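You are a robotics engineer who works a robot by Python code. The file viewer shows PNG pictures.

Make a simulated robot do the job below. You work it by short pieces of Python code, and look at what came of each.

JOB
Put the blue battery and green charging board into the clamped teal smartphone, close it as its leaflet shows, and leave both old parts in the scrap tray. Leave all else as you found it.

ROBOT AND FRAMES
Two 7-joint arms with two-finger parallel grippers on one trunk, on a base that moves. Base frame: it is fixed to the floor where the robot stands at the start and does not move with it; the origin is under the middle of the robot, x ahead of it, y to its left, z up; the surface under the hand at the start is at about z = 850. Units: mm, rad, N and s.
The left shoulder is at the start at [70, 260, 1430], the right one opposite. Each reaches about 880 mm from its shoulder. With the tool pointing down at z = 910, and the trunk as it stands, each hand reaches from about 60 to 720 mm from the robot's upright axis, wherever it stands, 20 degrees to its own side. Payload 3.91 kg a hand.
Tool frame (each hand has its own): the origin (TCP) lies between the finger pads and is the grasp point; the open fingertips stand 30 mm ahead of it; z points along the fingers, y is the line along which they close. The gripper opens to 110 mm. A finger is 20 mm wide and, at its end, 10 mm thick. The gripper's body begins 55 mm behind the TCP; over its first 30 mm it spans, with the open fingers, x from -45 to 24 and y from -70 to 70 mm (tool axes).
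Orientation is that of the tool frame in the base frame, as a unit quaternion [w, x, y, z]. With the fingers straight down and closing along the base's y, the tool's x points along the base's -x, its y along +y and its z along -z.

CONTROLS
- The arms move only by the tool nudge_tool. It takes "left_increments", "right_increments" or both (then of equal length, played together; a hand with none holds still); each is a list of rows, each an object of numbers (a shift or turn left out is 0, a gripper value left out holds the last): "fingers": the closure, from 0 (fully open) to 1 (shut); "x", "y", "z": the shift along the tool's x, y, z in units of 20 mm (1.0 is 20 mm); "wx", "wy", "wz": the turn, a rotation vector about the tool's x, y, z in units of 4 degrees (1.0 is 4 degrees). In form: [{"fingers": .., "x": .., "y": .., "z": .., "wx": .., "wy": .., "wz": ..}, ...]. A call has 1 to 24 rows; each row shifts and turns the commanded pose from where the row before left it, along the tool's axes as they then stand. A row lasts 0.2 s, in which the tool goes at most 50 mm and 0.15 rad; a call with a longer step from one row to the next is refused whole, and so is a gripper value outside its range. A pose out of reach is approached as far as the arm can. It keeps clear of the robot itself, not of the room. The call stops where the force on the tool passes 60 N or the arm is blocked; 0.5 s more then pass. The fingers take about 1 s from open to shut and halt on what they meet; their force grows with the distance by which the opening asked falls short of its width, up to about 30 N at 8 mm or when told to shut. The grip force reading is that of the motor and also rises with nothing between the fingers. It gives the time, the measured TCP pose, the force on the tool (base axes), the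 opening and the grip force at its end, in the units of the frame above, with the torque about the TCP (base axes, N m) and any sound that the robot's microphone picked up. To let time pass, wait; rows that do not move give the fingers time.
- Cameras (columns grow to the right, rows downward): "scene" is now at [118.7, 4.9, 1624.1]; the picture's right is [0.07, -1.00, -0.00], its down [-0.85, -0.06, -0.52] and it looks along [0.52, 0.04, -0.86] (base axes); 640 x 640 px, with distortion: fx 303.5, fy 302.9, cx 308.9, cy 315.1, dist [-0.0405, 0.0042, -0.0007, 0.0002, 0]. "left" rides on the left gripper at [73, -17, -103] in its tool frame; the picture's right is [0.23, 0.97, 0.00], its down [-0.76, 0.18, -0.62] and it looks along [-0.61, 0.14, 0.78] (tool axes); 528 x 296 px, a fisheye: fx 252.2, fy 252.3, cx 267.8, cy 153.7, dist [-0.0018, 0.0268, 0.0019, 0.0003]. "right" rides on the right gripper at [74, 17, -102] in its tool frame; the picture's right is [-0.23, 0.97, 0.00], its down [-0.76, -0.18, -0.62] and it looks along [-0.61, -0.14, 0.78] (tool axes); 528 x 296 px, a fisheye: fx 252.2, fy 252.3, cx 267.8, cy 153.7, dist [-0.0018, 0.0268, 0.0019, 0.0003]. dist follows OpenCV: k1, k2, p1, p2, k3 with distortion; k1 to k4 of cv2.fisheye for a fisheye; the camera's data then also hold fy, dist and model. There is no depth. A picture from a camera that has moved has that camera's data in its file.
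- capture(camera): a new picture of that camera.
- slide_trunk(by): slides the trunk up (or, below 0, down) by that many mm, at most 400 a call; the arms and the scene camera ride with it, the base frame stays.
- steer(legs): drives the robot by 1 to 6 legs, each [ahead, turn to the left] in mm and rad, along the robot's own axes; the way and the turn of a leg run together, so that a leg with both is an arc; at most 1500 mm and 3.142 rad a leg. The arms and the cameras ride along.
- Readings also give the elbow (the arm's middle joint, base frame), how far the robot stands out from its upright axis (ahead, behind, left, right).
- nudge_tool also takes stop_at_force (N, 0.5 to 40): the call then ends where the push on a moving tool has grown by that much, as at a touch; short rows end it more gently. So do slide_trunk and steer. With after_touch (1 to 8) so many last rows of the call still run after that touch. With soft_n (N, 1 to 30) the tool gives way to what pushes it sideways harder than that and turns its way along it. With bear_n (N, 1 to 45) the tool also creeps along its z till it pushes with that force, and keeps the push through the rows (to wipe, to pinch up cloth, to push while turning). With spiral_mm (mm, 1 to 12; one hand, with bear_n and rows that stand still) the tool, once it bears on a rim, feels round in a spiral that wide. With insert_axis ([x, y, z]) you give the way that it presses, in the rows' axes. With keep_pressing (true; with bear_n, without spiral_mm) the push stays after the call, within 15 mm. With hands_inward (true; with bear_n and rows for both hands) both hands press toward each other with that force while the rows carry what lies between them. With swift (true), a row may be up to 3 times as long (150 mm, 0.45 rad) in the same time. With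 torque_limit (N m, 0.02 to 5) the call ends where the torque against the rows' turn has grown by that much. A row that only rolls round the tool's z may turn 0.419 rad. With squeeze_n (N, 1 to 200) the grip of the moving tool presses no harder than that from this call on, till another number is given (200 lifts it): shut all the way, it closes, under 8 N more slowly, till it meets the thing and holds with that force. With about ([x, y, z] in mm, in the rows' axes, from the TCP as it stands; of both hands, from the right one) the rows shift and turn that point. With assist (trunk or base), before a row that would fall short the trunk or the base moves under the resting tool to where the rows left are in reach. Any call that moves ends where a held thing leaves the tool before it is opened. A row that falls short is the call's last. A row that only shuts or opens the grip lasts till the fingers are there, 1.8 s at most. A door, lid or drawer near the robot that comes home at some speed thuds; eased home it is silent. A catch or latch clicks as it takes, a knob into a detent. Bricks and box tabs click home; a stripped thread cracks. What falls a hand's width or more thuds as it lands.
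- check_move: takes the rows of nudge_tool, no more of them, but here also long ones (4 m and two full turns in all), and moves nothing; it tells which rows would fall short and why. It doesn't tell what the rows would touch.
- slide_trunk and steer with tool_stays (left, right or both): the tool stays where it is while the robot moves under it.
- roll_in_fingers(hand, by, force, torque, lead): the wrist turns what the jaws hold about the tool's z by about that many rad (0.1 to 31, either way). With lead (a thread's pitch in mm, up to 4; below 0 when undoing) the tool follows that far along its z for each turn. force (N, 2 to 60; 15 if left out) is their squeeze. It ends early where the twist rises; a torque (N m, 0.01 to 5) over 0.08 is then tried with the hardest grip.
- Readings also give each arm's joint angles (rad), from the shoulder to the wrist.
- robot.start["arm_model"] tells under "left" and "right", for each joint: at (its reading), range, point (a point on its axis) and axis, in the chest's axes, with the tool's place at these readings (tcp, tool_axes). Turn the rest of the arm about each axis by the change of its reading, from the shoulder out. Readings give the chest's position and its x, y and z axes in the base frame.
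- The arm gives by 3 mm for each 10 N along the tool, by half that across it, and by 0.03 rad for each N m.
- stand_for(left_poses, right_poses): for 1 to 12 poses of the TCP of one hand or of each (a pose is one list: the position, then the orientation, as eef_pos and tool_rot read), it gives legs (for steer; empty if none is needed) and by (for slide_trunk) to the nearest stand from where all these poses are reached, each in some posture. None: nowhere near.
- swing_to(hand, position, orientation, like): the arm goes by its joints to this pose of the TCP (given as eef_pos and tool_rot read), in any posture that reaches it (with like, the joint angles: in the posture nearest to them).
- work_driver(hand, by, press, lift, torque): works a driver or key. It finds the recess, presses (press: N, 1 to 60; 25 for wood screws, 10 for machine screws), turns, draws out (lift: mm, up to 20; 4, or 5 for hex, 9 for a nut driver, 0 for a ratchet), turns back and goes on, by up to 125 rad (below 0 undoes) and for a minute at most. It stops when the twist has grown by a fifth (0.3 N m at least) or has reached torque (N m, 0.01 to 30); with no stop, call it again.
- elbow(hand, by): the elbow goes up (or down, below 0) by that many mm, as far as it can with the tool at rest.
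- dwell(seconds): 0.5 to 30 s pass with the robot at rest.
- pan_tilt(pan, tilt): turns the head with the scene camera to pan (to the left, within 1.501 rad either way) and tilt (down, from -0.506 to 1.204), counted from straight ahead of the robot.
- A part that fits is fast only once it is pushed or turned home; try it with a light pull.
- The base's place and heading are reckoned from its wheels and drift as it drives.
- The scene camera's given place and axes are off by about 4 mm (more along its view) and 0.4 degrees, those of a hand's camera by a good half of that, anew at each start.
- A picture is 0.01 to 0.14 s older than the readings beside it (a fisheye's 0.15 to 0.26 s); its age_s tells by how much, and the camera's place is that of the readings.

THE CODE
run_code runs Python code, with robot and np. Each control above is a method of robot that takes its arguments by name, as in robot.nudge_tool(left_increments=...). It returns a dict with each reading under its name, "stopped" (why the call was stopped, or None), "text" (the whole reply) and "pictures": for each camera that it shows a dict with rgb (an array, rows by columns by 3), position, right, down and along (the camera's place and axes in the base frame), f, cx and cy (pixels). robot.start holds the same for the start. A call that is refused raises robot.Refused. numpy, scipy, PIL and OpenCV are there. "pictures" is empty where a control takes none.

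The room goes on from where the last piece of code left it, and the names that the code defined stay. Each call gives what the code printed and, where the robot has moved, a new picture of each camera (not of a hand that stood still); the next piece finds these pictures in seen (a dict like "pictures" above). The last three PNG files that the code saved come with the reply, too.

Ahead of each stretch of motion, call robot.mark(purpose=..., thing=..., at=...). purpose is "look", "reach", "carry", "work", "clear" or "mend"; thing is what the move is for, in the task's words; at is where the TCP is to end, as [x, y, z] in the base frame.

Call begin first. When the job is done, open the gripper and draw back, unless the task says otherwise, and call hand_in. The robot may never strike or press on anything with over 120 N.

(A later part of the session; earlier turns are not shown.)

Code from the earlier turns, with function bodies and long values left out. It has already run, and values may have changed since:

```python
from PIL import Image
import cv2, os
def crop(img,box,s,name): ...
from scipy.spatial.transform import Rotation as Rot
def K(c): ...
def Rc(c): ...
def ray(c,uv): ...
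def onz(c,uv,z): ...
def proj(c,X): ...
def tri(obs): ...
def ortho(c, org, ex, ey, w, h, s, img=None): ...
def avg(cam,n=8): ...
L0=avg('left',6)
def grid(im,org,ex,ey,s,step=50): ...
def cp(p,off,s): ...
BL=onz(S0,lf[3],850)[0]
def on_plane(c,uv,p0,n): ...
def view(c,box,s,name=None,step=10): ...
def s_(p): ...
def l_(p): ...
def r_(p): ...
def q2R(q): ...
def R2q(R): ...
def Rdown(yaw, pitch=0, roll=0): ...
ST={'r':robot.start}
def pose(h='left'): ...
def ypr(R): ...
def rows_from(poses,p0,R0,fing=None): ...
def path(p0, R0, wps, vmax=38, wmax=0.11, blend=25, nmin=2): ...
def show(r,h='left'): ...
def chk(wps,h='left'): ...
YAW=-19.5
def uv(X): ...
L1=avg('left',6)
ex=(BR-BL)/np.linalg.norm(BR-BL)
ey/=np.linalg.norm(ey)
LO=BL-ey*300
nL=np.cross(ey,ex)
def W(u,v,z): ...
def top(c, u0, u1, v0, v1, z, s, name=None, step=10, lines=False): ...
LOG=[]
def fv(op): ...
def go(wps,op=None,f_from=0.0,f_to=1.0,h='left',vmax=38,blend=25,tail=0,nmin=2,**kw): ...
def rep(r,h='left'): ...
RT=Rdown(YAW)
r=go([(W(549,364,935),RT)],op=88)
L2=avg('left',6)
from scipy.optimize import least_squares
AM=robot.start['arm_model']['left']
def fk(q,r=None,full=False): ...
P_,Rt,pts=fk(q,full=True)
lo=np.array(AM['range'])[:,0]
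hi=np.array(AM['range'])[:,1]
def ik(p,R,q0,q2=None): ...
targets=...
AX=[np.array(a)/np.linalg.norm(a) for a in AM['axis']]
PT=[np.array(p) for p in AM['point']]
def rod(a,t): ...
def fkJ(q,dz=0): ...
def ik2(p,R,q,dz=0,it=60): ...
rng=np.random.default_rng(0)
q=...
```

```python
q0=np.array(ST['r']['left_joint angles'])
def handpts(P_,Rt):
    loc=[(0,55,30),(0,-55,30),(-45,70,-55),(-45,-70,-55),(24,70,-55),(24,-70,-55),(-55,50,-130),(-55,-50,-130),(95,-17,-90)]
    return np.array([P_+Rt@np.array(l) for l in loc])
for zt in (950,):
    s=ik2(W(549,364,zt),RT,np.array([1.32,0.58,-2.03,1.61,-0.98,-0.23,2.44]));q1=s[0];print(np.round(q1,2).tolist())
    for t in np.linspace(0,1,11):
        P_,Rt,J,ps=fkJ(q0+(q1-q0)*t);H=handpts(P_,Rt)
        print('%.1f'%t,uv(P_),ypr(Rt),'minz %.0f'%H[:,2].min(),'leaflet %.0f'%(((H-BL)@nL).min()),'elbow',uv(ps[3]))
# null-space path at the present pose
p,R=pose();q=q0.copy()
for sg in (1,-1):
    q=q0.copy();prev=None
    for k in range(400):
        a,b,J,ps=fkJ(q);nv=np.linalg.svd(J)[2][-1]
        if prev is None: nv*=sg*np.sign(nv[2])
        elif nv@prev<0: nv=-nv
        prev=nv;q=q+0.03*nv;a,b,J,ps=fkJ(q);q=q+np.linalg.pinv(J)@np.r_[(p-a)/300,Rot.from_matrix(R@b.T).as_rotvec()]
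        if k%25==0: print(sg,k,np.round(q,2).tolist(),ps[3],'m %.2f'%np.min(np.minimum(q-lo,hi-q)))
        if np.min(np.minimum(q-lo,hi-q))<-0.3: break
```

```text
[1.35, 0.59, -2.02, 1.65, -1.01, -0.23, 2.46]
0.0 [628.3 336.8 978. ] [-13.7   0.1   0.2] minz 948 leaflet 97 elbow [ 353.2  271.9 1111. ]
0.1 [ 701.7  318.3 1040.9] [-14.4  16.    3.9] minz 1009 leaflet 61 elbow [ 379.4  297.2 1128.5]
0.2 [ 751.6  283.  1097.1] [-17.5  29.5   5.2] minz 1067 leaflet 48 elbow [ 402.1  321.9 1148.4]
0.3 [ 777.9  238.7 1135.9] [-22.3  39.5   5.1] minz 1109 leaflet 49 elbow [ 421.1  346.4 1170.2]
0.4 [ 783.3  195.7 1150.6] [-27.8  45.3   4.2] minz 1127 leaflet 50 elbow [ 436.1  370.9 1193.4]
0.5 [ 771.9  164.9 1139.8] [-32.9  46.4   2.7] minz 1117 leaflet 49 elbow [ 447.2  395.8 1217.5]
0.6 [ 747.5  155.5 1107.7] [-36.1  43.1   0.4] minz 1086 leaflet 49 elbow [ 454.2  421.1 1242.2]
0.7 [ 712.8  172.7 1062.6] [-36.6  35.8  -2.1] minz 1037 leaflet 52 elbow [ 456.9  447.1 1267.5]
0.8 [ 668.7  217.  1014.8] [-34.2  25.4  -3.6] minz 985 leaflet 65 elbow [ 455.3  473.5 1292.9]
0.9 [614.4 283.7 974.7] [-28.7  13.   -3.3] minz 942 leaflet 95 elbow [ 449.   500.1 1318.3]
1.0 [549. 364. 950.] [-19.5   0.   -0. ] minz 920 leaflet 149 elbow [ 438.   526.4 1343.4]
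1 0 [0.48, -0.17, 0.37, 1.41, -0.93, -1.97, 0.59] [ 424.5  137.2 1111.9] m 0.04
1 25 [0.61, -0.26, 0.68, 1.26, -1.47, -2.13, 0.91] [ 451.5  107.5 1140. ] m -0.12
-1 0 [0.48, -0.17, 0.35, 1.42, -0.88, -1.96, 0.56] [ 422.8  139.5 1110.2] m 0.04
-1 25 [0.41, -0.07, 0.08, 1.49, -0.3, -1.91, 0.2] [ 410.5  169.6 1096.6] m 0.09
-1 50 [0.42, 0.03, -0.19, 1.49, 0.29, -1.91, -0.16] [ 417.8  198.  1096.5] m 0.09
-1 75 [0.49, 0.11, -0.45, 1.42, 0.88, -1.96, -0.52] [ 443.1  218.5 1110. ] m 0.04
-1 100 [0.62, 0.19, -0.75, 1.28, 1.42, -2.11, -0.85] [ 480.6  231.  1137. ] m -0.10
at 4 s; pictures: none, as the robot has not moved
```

```python
def PQ(p,R): return [float(x) for x in p]+[float(x) for x in R2q(R)]
T2=dict(targets);T2['bigrest_hi']=W(562,65,950);T2['board_hi']=W(478,70,940);T2['tray_hi']=W(550,505,950)
for n,t in T2.items():
    s=robot.stand_for(left_poses=[PQ(t,RT)]);print(n,s['text'].replace('\n',' '),'||',end=' ');chk([(t,RT)])
print(robot.stand_for(left_poses=[PQ(t,RT) for t in T2.values()])['text'])
```

```text
cover legs: [] by: 0.0 || left hand would fall short: row 1 (row 1: the arm would meet the robot's body; short by 94.0 mm and 0.105 rad; another posture of the arm reaches the last pose; with assist the robot looks for a place from which the rows are in reach)
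far legs: [] by: -100.0 || every row is in reach
near legs: [] by: 0.0 || left hand would fall short: row 1 (row 1: the arm would meet the robot's body; short by 165.0 mm and 0.087 rad; another posture of the arm reaches the last pose; with assist the robot looks for a place from which the rows are in reach)
tray legs: [] by: -100.0 || left hand would fall short: row 1 (row 1: the arm would meet the robot's body; short by 201.0 mm and 0.105 rad; another posture of the arm reaches the last pose; with assist the robot looks for a place from which the rows are in reach)
bigrest legs: [[75.0, 0.0]] by: 0.0 || left hand would fall short: row 1 (row 1: the arm would meet the robot's body; short by 244.0 mm and 0.087 rad; another posture of the arm reaches the last pose; with assist the robot looks for a place from which the rows are in reach)
board legs: [] by: 0.0 || left hand would fall short: row 1 (row 1: the arm would meet the robot's body; short by 283.0 mm and 0.087 rad; another posture of the arm reaches the last pose; with assist the robot looks for a place from which the rows are in reach)
shieldrest legs: [] by: -200.0 || every row is in reach
hi legs: [] by: 0.0 || left hand would fall short: row 1 (row 1: the arm would meet the robot's body; short by 84.0 mm and 0.105 rad; another posture of the arm reaches the last pose; with assist the robot looks for a place from which the rows are in reach)
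bigrest_hi legs: [] by: -100.0 || left hand would fall short: row 1 (row 1: the arm would meet the robot's body; short by 240.0 mm and 0.087 rad; another posture of the arm reaches the last pose; with assist the robot looks for a place from which the rows are in reach)
board_hi legs: [] by: 0.0 || left hand would fall short: row 1 (row 1: the arm would meet the robot's body; short by 308.0 mm and 0.105 rad; another posture of the arm reaches the last pose; with assist the robot looks for a place from which the rows are in reach)
tray_hi legs: [] by: 0.0 || left hand would fall short: row 1 (row 1: the arm would meet the robot's body; short by 187.0 mm and 0.087 rad; another posture of the arm reaches the last pose; with assist the robot looks for a place from which the rows are in reach)
legs: [[75.0, 0.0]]
by: 0.0
at 4 s; pictures: scene
```

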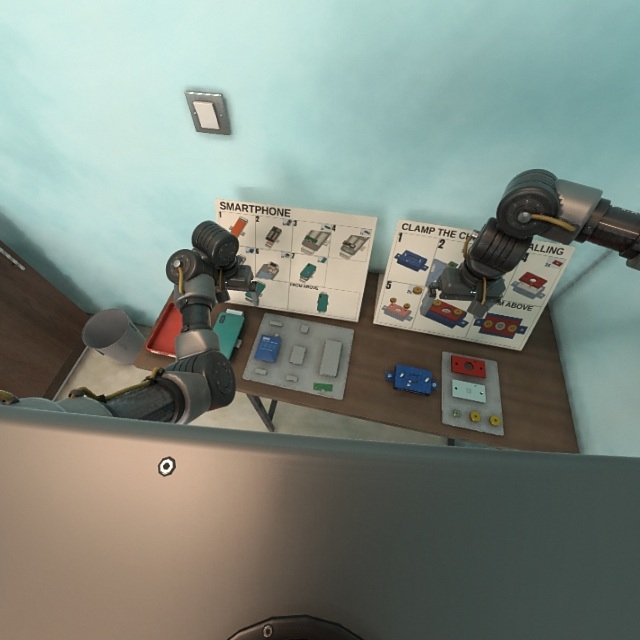

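```python
def nullpath(p,R,q0,sg=-1,n=200,pr=15):
    q=q0.copy();prev=None
    for k in range(n):
        a,b,J,ps=fkJ(q);nv=np.linalg.svd(J)[2][-1]
        if prev is None: nv*=sg*np.sign(nv[2])
        elif nv@prev<0: nv=-nv
        prev=nv;q=q+0.03*nv;a,b,J,ps=fkJ(q);q=q+np.linalg.pinv(J)@np.r_[(p-a)/300,Rot.from_matrix(R@b.T).as_rotvec()]
        if k%pr==0: print('   ',k,np.round(q,2).tolist(),uv(ps[3]),'m %.2f'%np.min(np.minimum(q-lo,hi-q)))
        if np.min(np.minimum(q-lo,hi-q))<-0.1 or q[2]<-2.2: break
for (u,v,z,pit) in [(725,270,1060,35),(735,260,1065,40)]:
    t=W(u,v,z);R=Rdown(YAW,pit);p0,R0_=pose();q=q0.copy();mn=1e9
    for pp,RR in path(p0,R0_,[(t,R)],vmax=10):
        q=ik2(pp,RR,q)[0];mn=min(mn,((handpts(pp,RR)-BL)@nL).min())
    print(u,v,z,pit,np.round(q,2).tolist(),'leaflet clearance',mn);chk([(t,R)])
    nullpath(t,R,q)
```

```text
725 270 1060 35 [0.5, 0.06, -0.19, 1.6, -0.83, -1.42, 0.9] leaflet clearance 51.672576635071515
every row is in reach
    0 [0.5, 0.06, -0.19, 1.59, -0.85, -1.41, 0.92] [ 353.4  342.2 1113.5] m 0.46
    15 [0.58, 0.14, -0.28, 1.55, -1.09, -1.34, 1.26] [ 370.9  371.  1131.3] m 0.37
    30 [0.68, 0.25, -0.5, 1.53, -1.21, -1.22, 1.57] [ 390.5  410.3 1160.3] m 0.26
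    45 [0.82, 0.36, -0.78, 1.53, -1.2, -1.07, 1.82] [ 410.5  447.5 1200.3] m 0.27
    60 [0.99, 0.44, -1.1, 1.55, -1.12, -0.92, 2.03] [ 431.   473.  1247.6] m 0.34
    75 [1.18, 0.47, -1.43, 1.57, -1.02, -0.79, 2.21] [ 451.5  484.1 1298.8] m 0.45
    90 [1.36, 0.45, -1.75, 1.59, -0.89, -0.68, 2.38] [ 471.5  480.3 1351.7] m 0.58
    105 [1.54, 0.38, -2.07, 1.61, -0.73, -0.58, 2.55] [ 490.1  460.4 1404. ] m 0.45
735 260 1065 40 [0.52, 0.16, -0.38, 1.61, -0.68, -1.31, 0.96] leaflet clearance 45.39534170469069
every row is in reach
    0 [0.53, 0.16, -0.39, 1.61, -0.7, -1.3, 0.98] [ 354.1  375.9 1120.7] m 0.56
    15 [0.63, 0.26, -0.54, 1.59, -0.89, -1.23, 1.32] [ 374.4  410.3 1146.7] m 0.58
    30 [0.77, 0.36, -0.78, 1.57, -0.97, -1.12, 1.63] [ 397.9  444.9 1185. ] m 0.49
    45 [0.94, 0.43, -1.07, 1.58, -0.97, -1.0, 1.89] [ 422.   470.6 1232.3] m 0.50
    60 [1.13, 0.47, -1.39, 1.59, -0.91, -0.88, 2.11] [ 445.6  482.7 1284.2] m 0.56
    75 [1.32, 0.45, -1.71, 1.6, -0.81, -0.78, 2.3] [ 468.1  479.9 1338.1] m 0.65
    90 [1.5, 0.38, -2.03, 1.61, -0.69, -0.68, 2.5] [ 488.7  460.9 1391.7] m 0.50
at 4 s; pictures: scene
```

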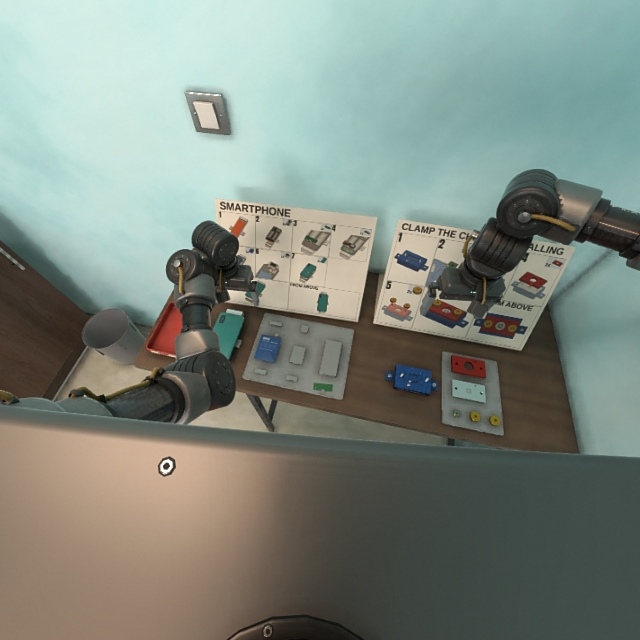

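```python
ST['fleft']=0.1
robot.mark(purpose='look',thing='leaflet of the smartphone',at=W(720,265,1062).tolist())
r=go([(W(720,265,1062),Rdown(YAW,36))],op=88)
print(r['left_joint angles'],r['left_elbow'])
L3=avg('left',6)
Image.fromarray(ortho(L3,LO-10*ex+10*nL,ex,ey,440,310,3.5)).save('a.png')
Image.fromarray(L3['rgb'][::-1,::-1]).resize((1584,888),Image.BICUBIC).save('b.png')
```

```text
t 6.6 uvz [ 720.   262.4 1061.6] dyaw,pitch,roll [-0.18, 35.86, -0.17] Fuvz [-0.   0.1  0.9] Muvz [-0.01, 0.01, 0.01] open 88.0 grip 0.3 stopped None
   | left joints allow a turn about the tool's z of: [5.76, -3.665]
[0.482, 0.052, -0.197, 1.632, -0.813, -1.421, 0.895] [442.4, 201.7, 1107.8]
at 7 s; pictures: scene, left, a.png, b.png
```

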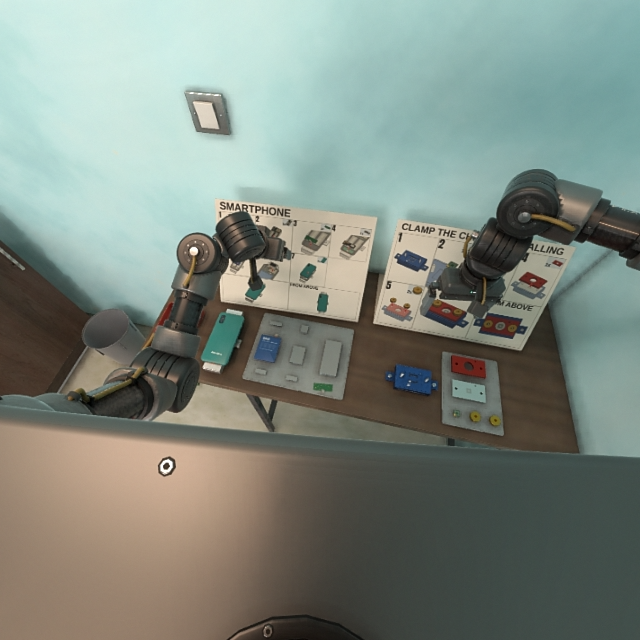

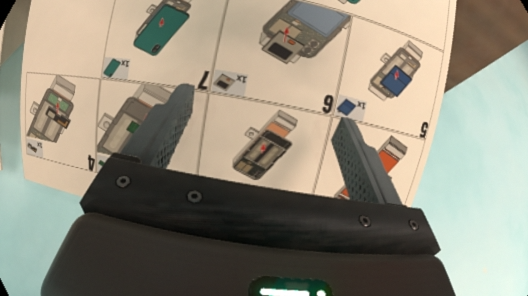

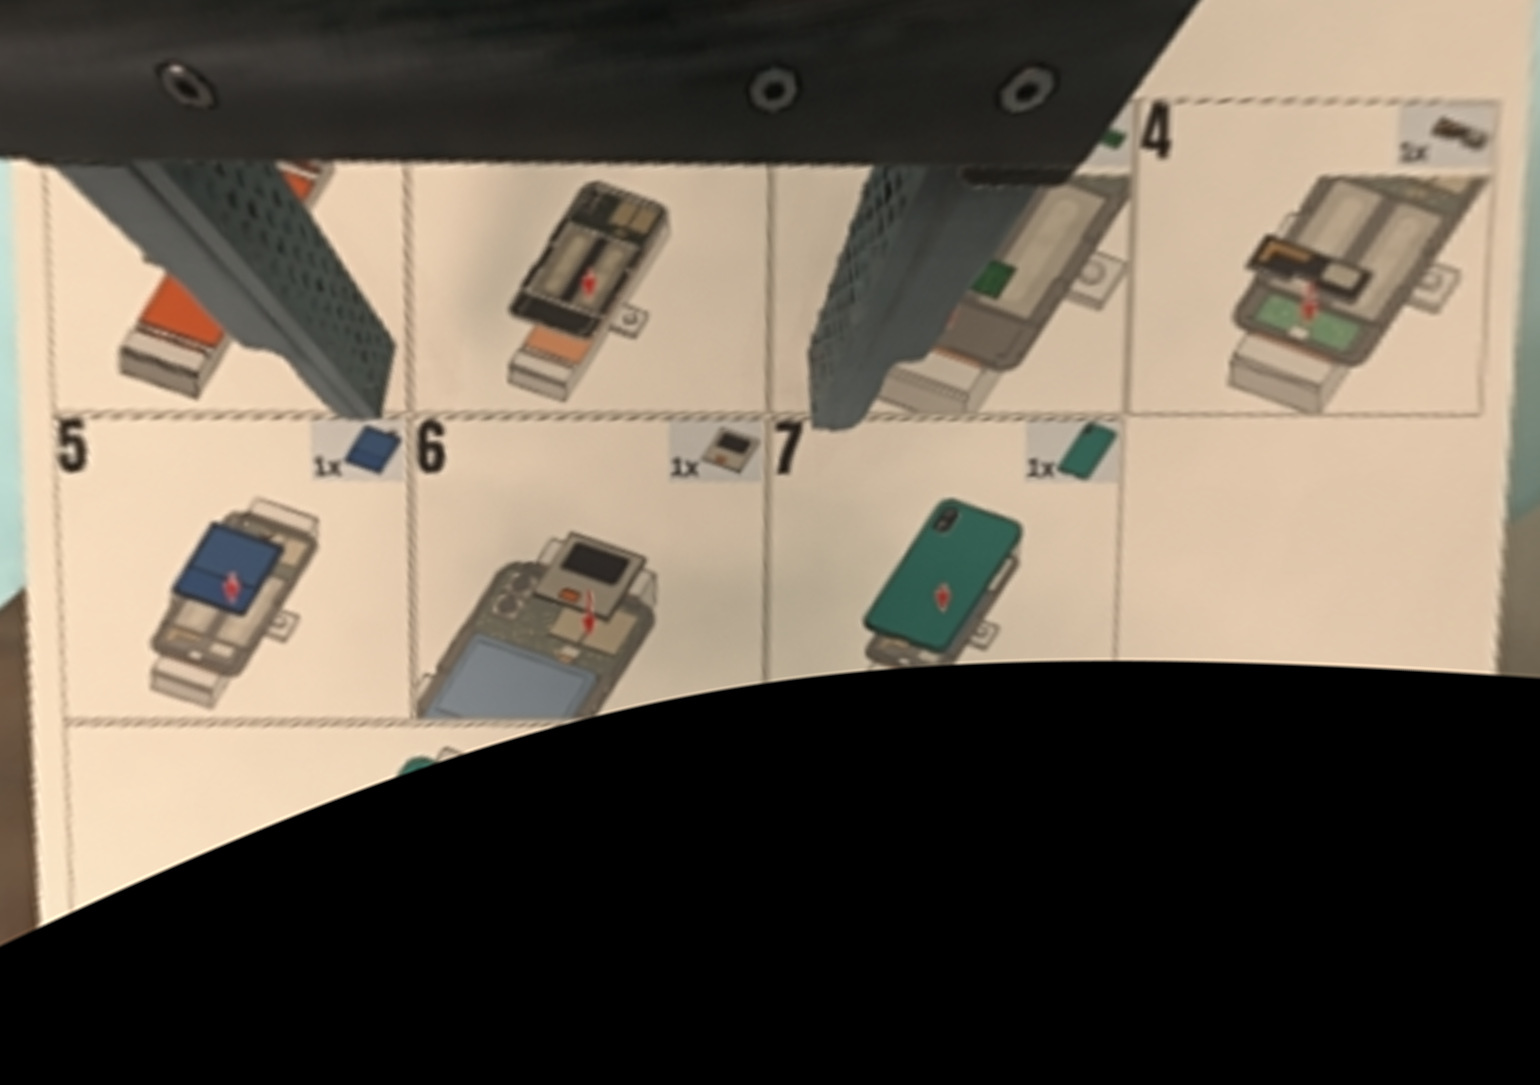

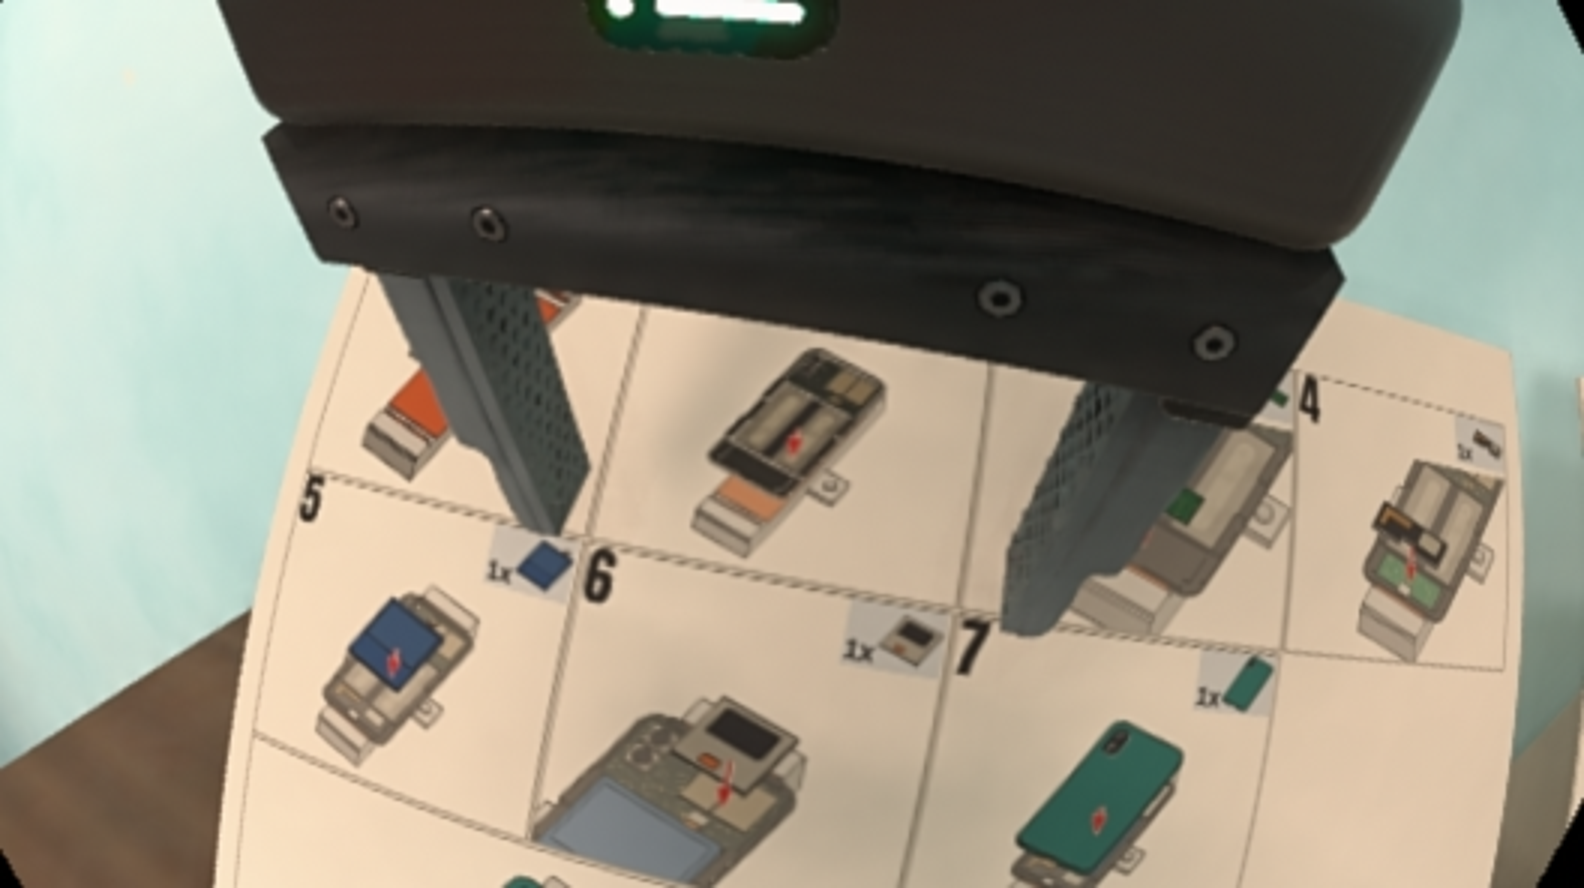

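```python
S2=avg('scene',10)
robot.mark(purpose='reach',thing='back cover of the teal smartphone',at=W(549,364,935).tolist())
r=robot.elbow(hand='left',by=240);ST['r']=r;rep(r);print(r['left_joint angles'],r['left_elbow'])
chk([(W(549,364,940),RT)]+[(t,RT) for t in [W(549,364,900),W(549,364,945),W(562,65,945),W(562,65,890),W(562,65,945),W(610,350,930),W(610,350,900),W(632,155,930),W(632,155,888),W(550,505,930),W(485,364,900),W(478,70,930),W(478,70,882)]])
```

```text
t 9.3 uvz [ 720.3  262.1 1061.3] dyaw,pitch,roll [0.08, 35.98, -0.23] Fuvz [ 0.1 -0.4  0.1] Muvz [-0.01, -0.04, 0.02] open 88.0 grip 0.0 stopped None
[1.363, 0.445, -1.754, 1.621, -0.888, -0.71, 2.403] [602.4, 292.6, 1352.7]
every row is in reach
at 9 s; pictures: scene
```

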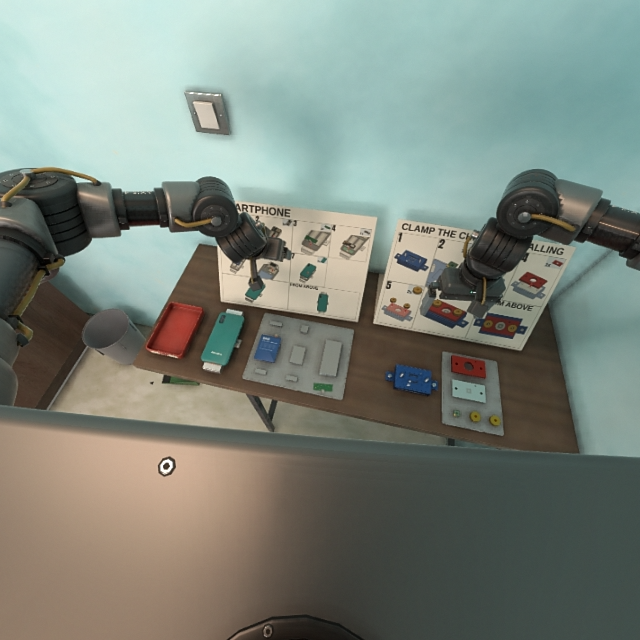

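```python
S3=avg('scene',10)
r=go([(W(549,364,935),RT)])
print(r['left_joint angles'],r['left_elbow'],r['chest position'])
L4=avg('left',6)
view(L4,(100,0,440,200),4,'a.png')
top(L4,440,680,290,430,874,4,'b.png')
view(S3,(135,290,255,385),10,'c.png')
```

```text
t 11.5 uvz [548.  367.3 934.4] dyaw,pitch,roll [-0.2, 0.09, 0.13] Fuvz [ 0.8 -0.2  0.6] Muvz [-0.02, -0.01, 0.01] open 88.0 grip 0.0 stopped None
   | left joints allow a turn about the tool's z of: [5.585, -0.698]
[1.206, 0.614, -1.826, 1.581, -1.105, -0.304, 2.361] [576.0, 360.3, 1306.3] [119.6, -10.1, 1432.2]
at 12 s; pictures: scene, left, a.png, b.png, c.png
```

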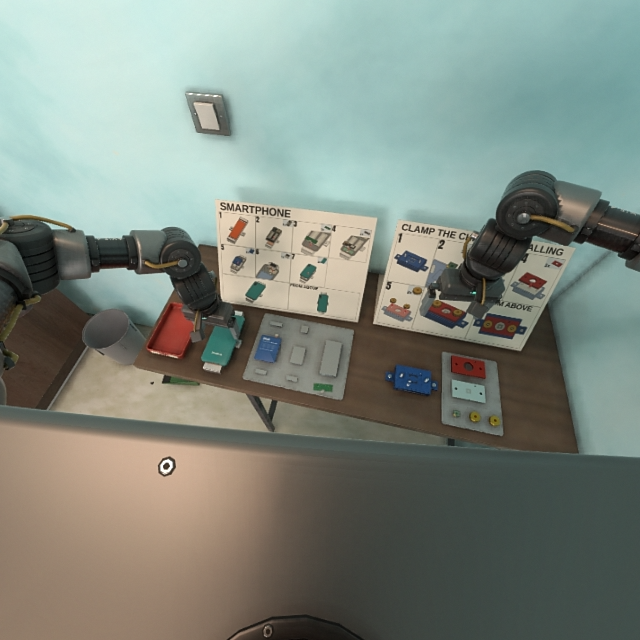

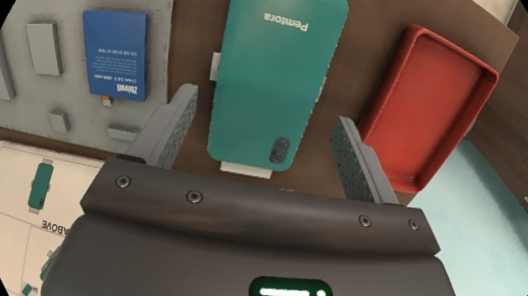

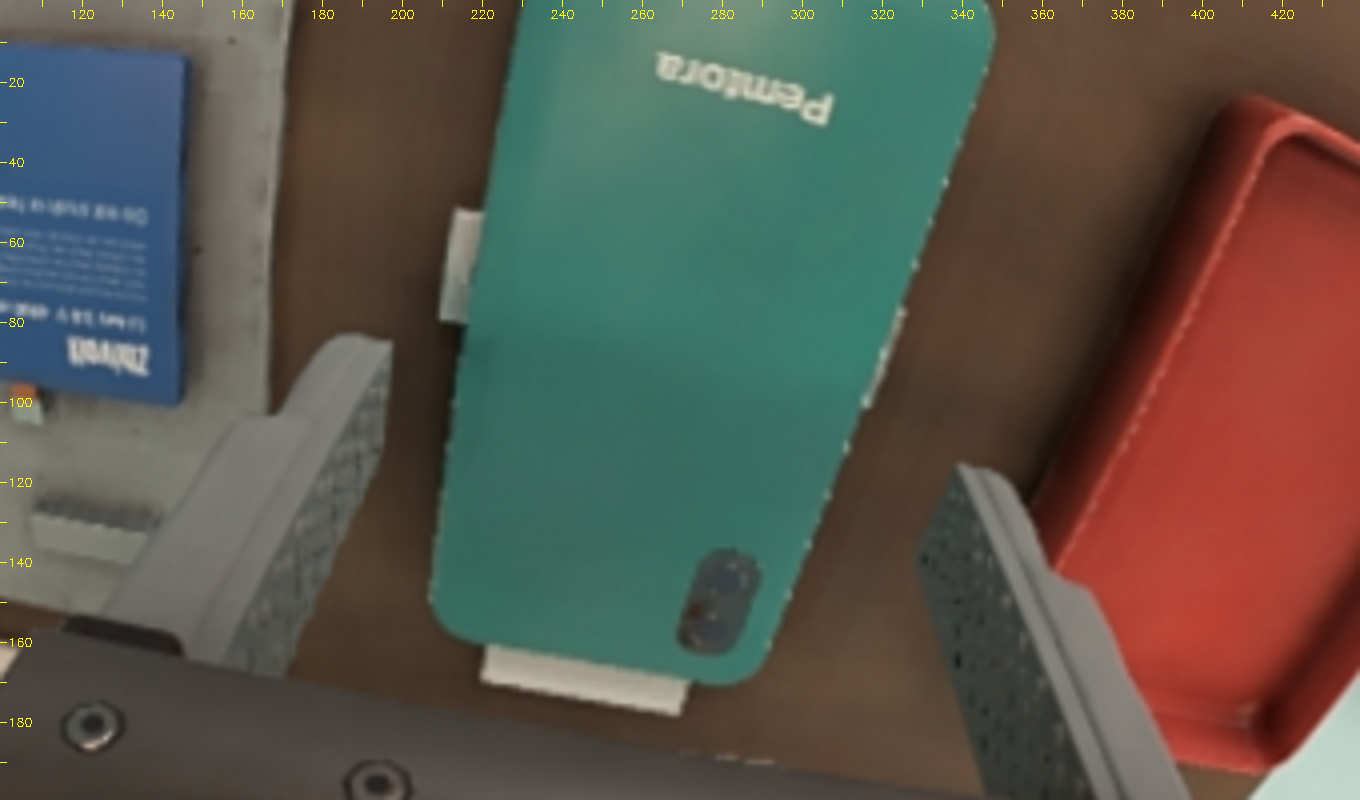

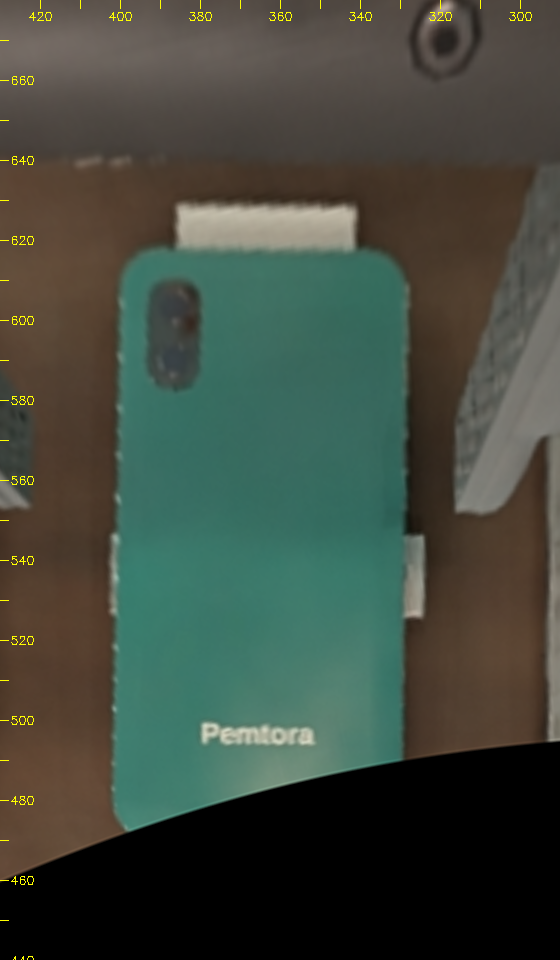

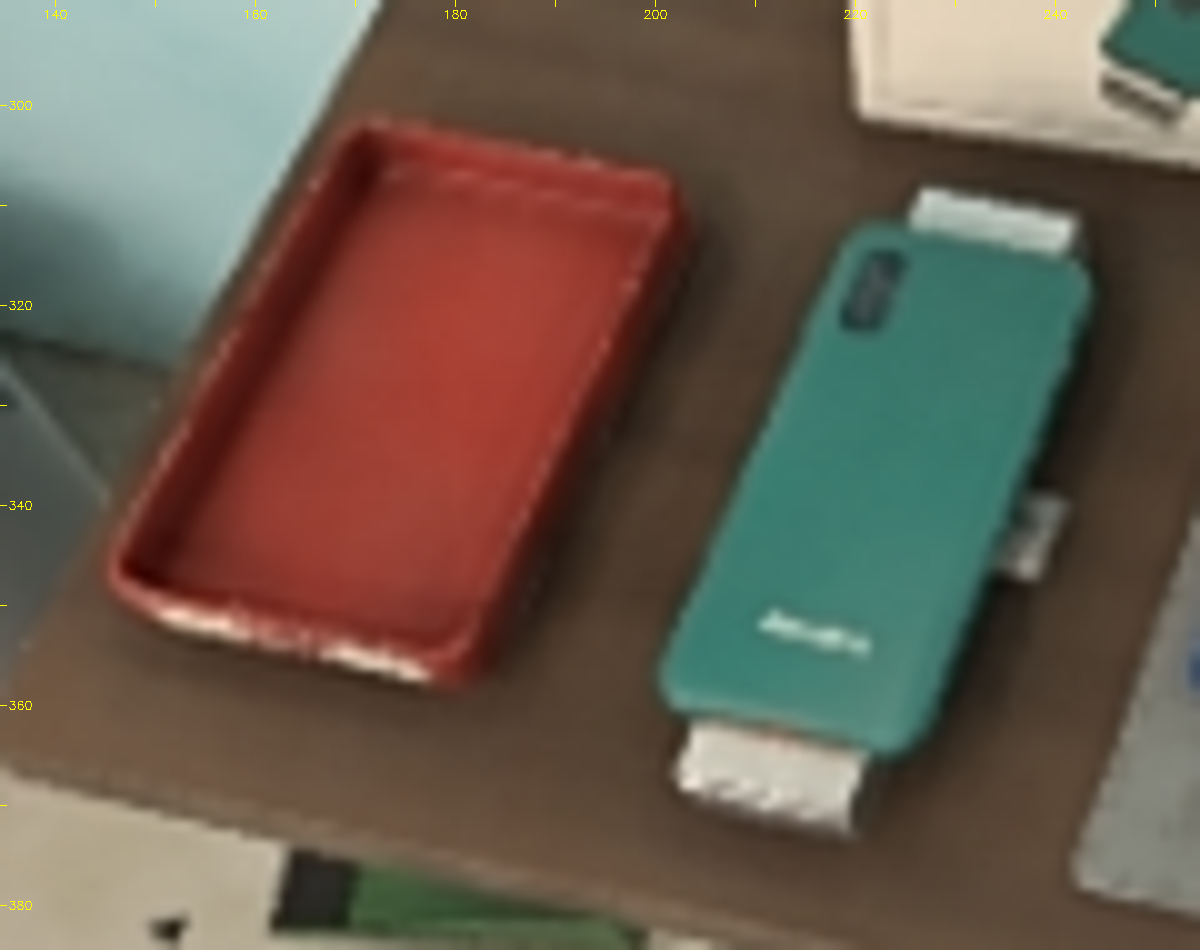

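```python
print(fk(ST['r']['left_joint angles'])[0],ST['r']['left_eef_pos'])
p,R=pose();print('cam in tool',R.T@(L4['position']-p));print(np.round(R.T@Rc(L4),4).tolist())
ims=[]
for c,du in [(L0,-18),(L1,-18),(L2,-9),(L3,0),(L4,0)]:
    ims.append(np.vstack([view(c,(175+du,75,205+du,120),10,step=5),view(c,(322-du,108,352-du,153),10,step=5)]))
Image.fromarray(np.hstack(ims)).save('a.png')
```

```text
[639.9 164.3 935.1] [639.2, 163.3, 934.4]
cam in tool [  72.7  -18.2 -101.9]
[[0.2263, -0.7617, -0.6071], [0.9741, 0.177, 0.1409], [0.0001, -0.6232, 0.782]]
at 12 s; pictures: a.png
```

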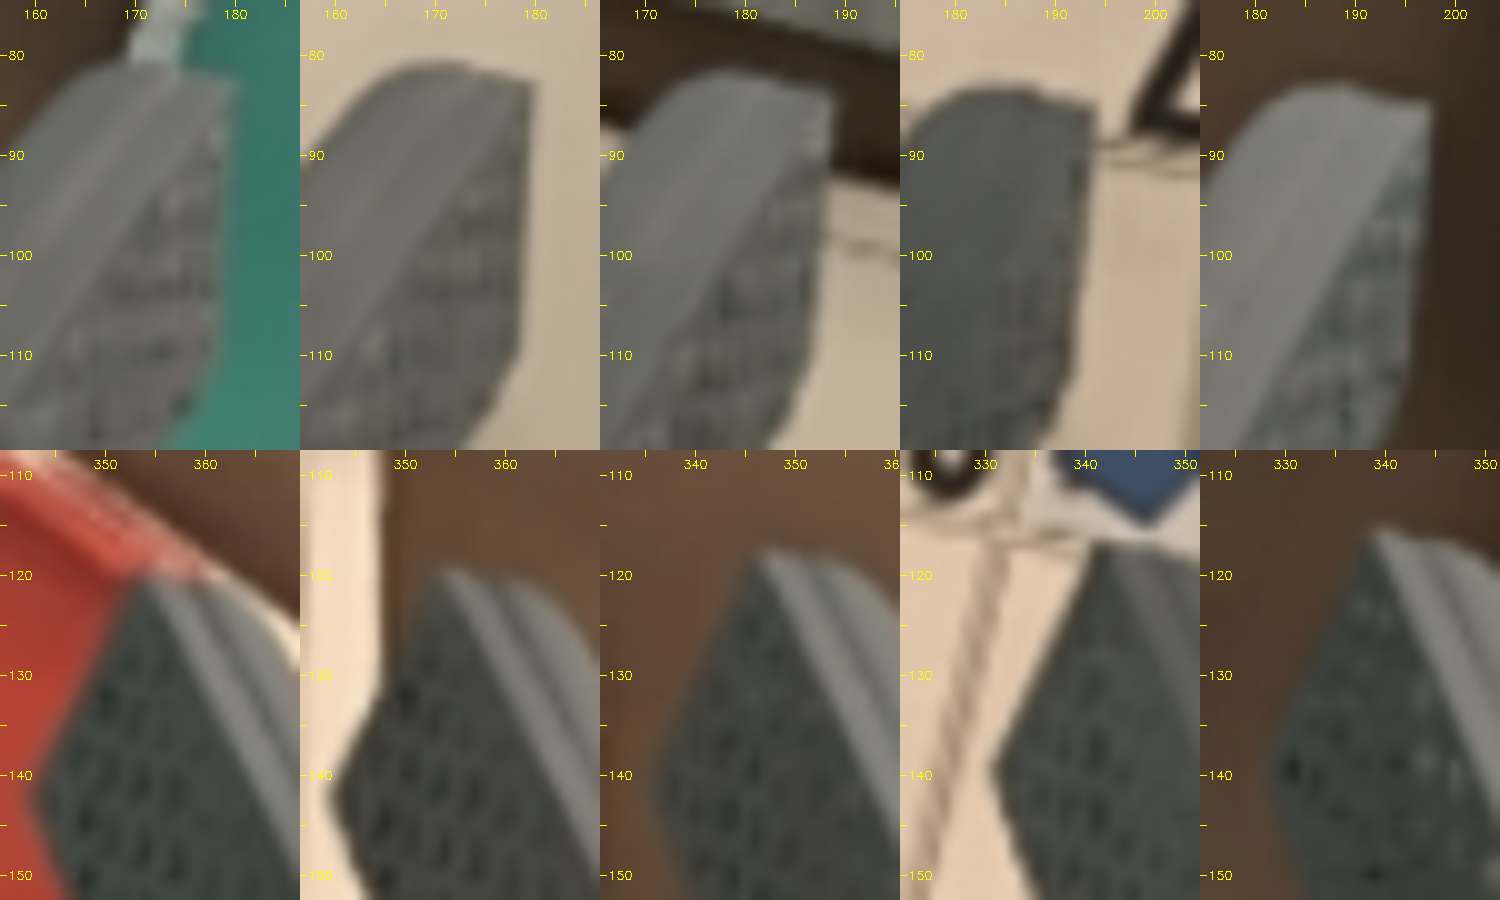

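```python
r=robot.dwell(seconds=0.5);ST['r']=r;rep(r)
L4b=avg('left',6)
g=lambda c:cv2.cvtColor(c['rgb'],cv2.COLOR_RGB2GRAY).astype(np.float32)
for box in [(255,5,315,40),(260,130,300,170),(80,60,150,105),(170,75,205,120)]:
    a=g(L4)[box[1]:box[3],box[0]:box[2]];b=g(L4b)[box[1]:box[3],box[0]:box[2]]
    w=np.eye(2,3,dtype=np.float32);cc,w=cv2.findTransformECC(a,b,w,cv2.MOTION_TRANSLATION,(3,100,1e-6),None,1);print(box,np.round(w[:,2],2).tolist())
Ct=R.T@(L4['position']-p);Rt_=R.T@Rc(L4)
def toolcam(Ct,Rt_): 
    c=dict(L4);c['position']=Ct;c['right'],c['down'],c['along']=Rt_.T;return c
tc=toolcam(Ct,Rt_)
for op,pts in [(110,[(180.3,82.7),(178.5,110),(353.3,119.2),(342.3,142.3)]),(88,[(197.8,84.7),(195.4,112),(338.8,115.2),(327.7,138.8)])]:
    d=ray(tc,pts)
    for i,sg in enumerate([-1,-1,1,1]):
        X=Ct+d[i]*(sg*op/2-Ct[1])/d[i][1];X2=Ct+d[i]*(30-Ct[2])/d[i][2];print(op,X,X2)
```

```text
t 12.1 uvz [548.3 367.1 934.5] dyaw,pitch,roll [-0.2, 0.07, 0.25] Fuvz [ 0.5 -0.1  0. ] Muvz [-0.02, -0.03, 0.07] open 88.0 grip 0.1 stopped None
   | left_mean force: [-0.2, 0.24, 0.43]
Traceback (most recent call last):
  File "code21", line 7, in <module>
    w=np.eye(2,3,dtype=np.float32);cc,w=cv2.findTransformECC(a,b,w,cv2.MOTION_TRANSLATION,(3,100,1e-6),None,1);print(box,np.round(w[:,2],2).tolist())
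                                        ~~~~~~~~~~~~~~~~~~~~^^^^^^^^^^^^^^^^^^^^^^^^^^^^^^^^^^^^^^^^^^^^^^^^^^
cv2.error: OpenCV(4.12.0) /io/opencv/modules/video/src/ecc.cpp:589: error: (-7:Iterations do not converge) The algorithm stopped before its convergence. The correlation is going to be minimized. Images may be uncorrelated or non-overlapped in function 'findTransformECC'
at 12 s; pictures: scene
```

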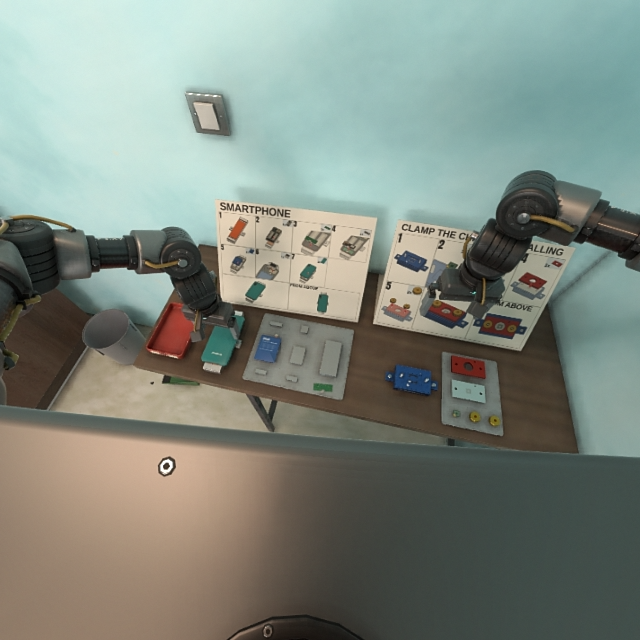

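```python
Image.fromarray(np.hstack([top(c,440,680,290,430,874,4) for c in (L4,L4b)])).save('a.png')
p,R=pose()
Ct=R.T@(L4b['position']-p);Rt_=R.T@Rc(L4b);print(Ct)
def toolcam(Ct,Rt_): 
    c=dict(L4);c['position']=Ct;c['right'],c['down'],c['along']=Rt_.T;return c
tc=toolcam(Ct,Rt_)
for op,pts in [(110,[(180.3,82.7),(178.5,110),(353.3,119.2),(342.3,142.3)]),(88,[(197.8,84.7),(195.4,112),(338.8,115.2),(327.7,138.8)])]:
    d=ray(tc,pts)
    for i,sg in enumerate([-1,-1,1,1]):
        X=Ct+d[i]*(sg*op/2-Ct[1])/d[i][1];X2=Ct+d[i]*(30-Ct[2])/d[i][2];print(op,X,X2)
```

```text
[  72.7  -18.1 -101.9]
110 [ 10.8 -55.   28. ] [  9.9 -55.6  30. ]
110 [ -6.9 -55.   27.2] [ -8.7 -55.8  30. ]
110 [ 6.3 55.  36.5] [ 9.4 51.6 30. ]
110 [-13.1  55.   36.5] [-9.1 51.5 30. ]
88 [ 12.6 -44.   25.3] [ 10.4 -45.   30. ]
88 [ -5.3 -44.   25.6] [ -8.  -44.9  30. ]
88 [ 6.7 44.  36.2] [ 9.7 41.2 30. ]
88 [-13.4  44.   37.4] [-8.8 40.7 30. ]
at 12 s; pictures: a.png
```

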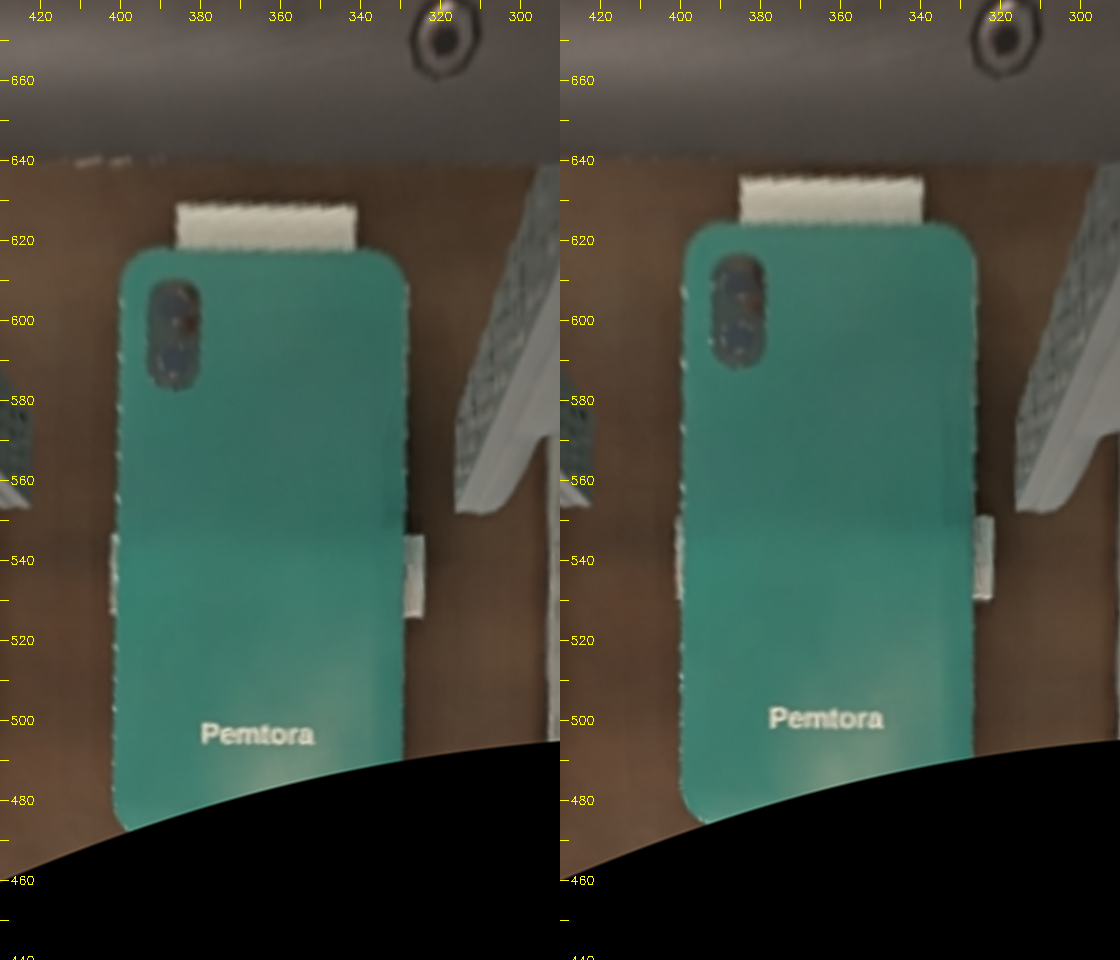

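```python
OBS=[(110,[(180.3,82.7),(178.5,110),(353.3,119.2),(342.3,142.3)]),(88,[(197.8,84.7),(195.4,112),(338.8,115.2),(327.7,138.8)])]
def mount(x): return Ct+x[:3],Rot.from_rotvec(x[3:6]).as_matrix()@Rt_
def res(x):
    c=toolcam(*mount(x));e=[]
    for op,pts in OBS:
        h=op/2+x[7];X=[(x[6],-h,30),(-x[6],-h,30),(x[6],h,30),(-x[6],h,30)]
        e+=list((proj(c,X)-pts).ravel()/0.4)
    return np.r_[e,x[:3]/2.5,x[3:6]/0.004,(x[6]-10)/.7,x[7]/0.2]
s=least_squares(res,np.r_[np.zeros(6),10,0],x_scale=[1,1,1,.01,.01,.01,1,1]);print(np.round(s.x,4).tolist(),np.round(s.fun[:16]*.4,1))
MC,MR=mount(s.x);print(MC)
def fix(c,r=None):
    # the camera's true place from the tool pose that goes with the picture
    Rtool=Rc(c)@Rt_.T;ptool=np.array(c['position'])-Rtool@Ct
    c=dict(c);c['position']=ptool+Rtool@MC;c['right'],c['down'],c['along']=(Rtool@MR).T;c['p']=ptool;c['R']=Rtool;return c
def snap(n=6,wait=0.5):
    if wait:
        r=robot.dwell(seconds=wait);ST['r']=r;rep(r)
    c=fix(avg('left',n));c['op']=ST['r']['left_opening'];return c
C4=fix(L4b)
top(C4,440,680,290,430,877,4,'a.png',lines=False)
print(uv(C4['p']))
```

```text
[1.1649, 1.4198, -3.2202, 0.0008, -0.0005, -0.0045, 9.4963, -0.0307] [-0.1 -0.4  0.2 -0.4  0.3 -0.2  0.1 -0.1  0.   0.5 -0.2  0.5 -0.4 -0.1  0.2  0.1]
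[  73.9  -16.7 -105.1]
[548.3 367.1 934.5]
at 12 s; pictures: a.png
```

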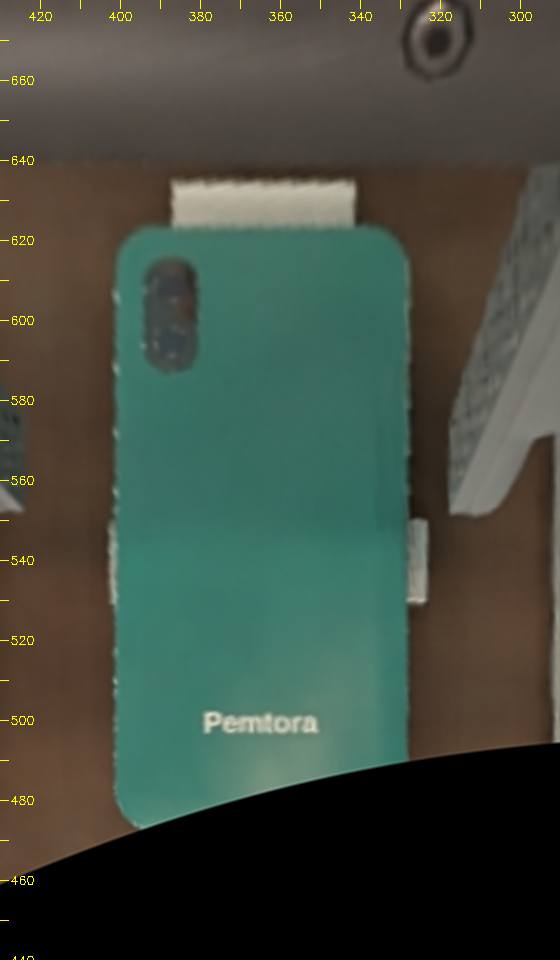

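```python
def run(poses,fing=None,tail=0,h='left',**kw):
    p,R=pose(h);rows=rows_from(poses,p,R,fing)+[{'x':0.0}]*tail
    r=robot.nudge_tool(**{h+'_increments':rows},**kw)
    if fing is not None:
        f=[x for x in fing if x is not None]
        if f: ST['f'+h]=f[-1]
    ST['r']=r;LOG.append(r);rep(r,h);return r
robot.mark(purpose='look',thing='height of the back cover',at=W(547.5,364.7,907).tolist())
zs=[930,925.5,921,917,914,912.5,911.5,910.7,910,909.3,908.6,907.9,907.2,906.5,905.8,905.1,904.4,903.7,903,902.3,901.6]
p,R=pose();a=uv(p)
poses=[(W(*(a[:2]+(np.array([547.5,364.7])-a[:2])*min(1,(i+1)/3)),z),RT) for i,z in enumerate(zs)]
fing=[fv(88+(62-88)*min(1,(i+1)/4)) for i in range(len(zs))]
r=run(poses,fing,stop_at_force=3)
C5=snap()
top(C5,440,680,290,430,uv(C5['p'])[2]-30,4,'a.png')
```

```text
t 16.1 uvz [546.8 363.9 907.7] dyaw,pitch,roll [0.05, -0.32, -0.17] Fuvz [-0.6 -0.1 -0.5] Muvz [0.01, -0.02, -0.01] open 62.0 grip 0.2 stopped stopped in row 18 (left hand): the force on the tool changed by as much as was asked; the commanded pose now lies on the row's line, as far along as the tool got
   | left joints allow a turn about the tool's z of: [5.585, -0.698]
   | stopped in row 18 (left hand): the force on the tool changed by as much as was asked; the commanded pose now lies on the row's line, as far along as the tool got
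t 16.6 uvz [547.2 365.  907.5] dyaw,pitch,roll [0.05, -0.32, -0.17] Fuvz [-0.1 -0.9 -0.3] Muvz [0.03, 0.0, -0.01] open 62.0 grip 0.0 stopped None
   | left_mean force: [-0.28, 0.28, -0.05]
at 17 s; pictures: scene, left, a.png
```

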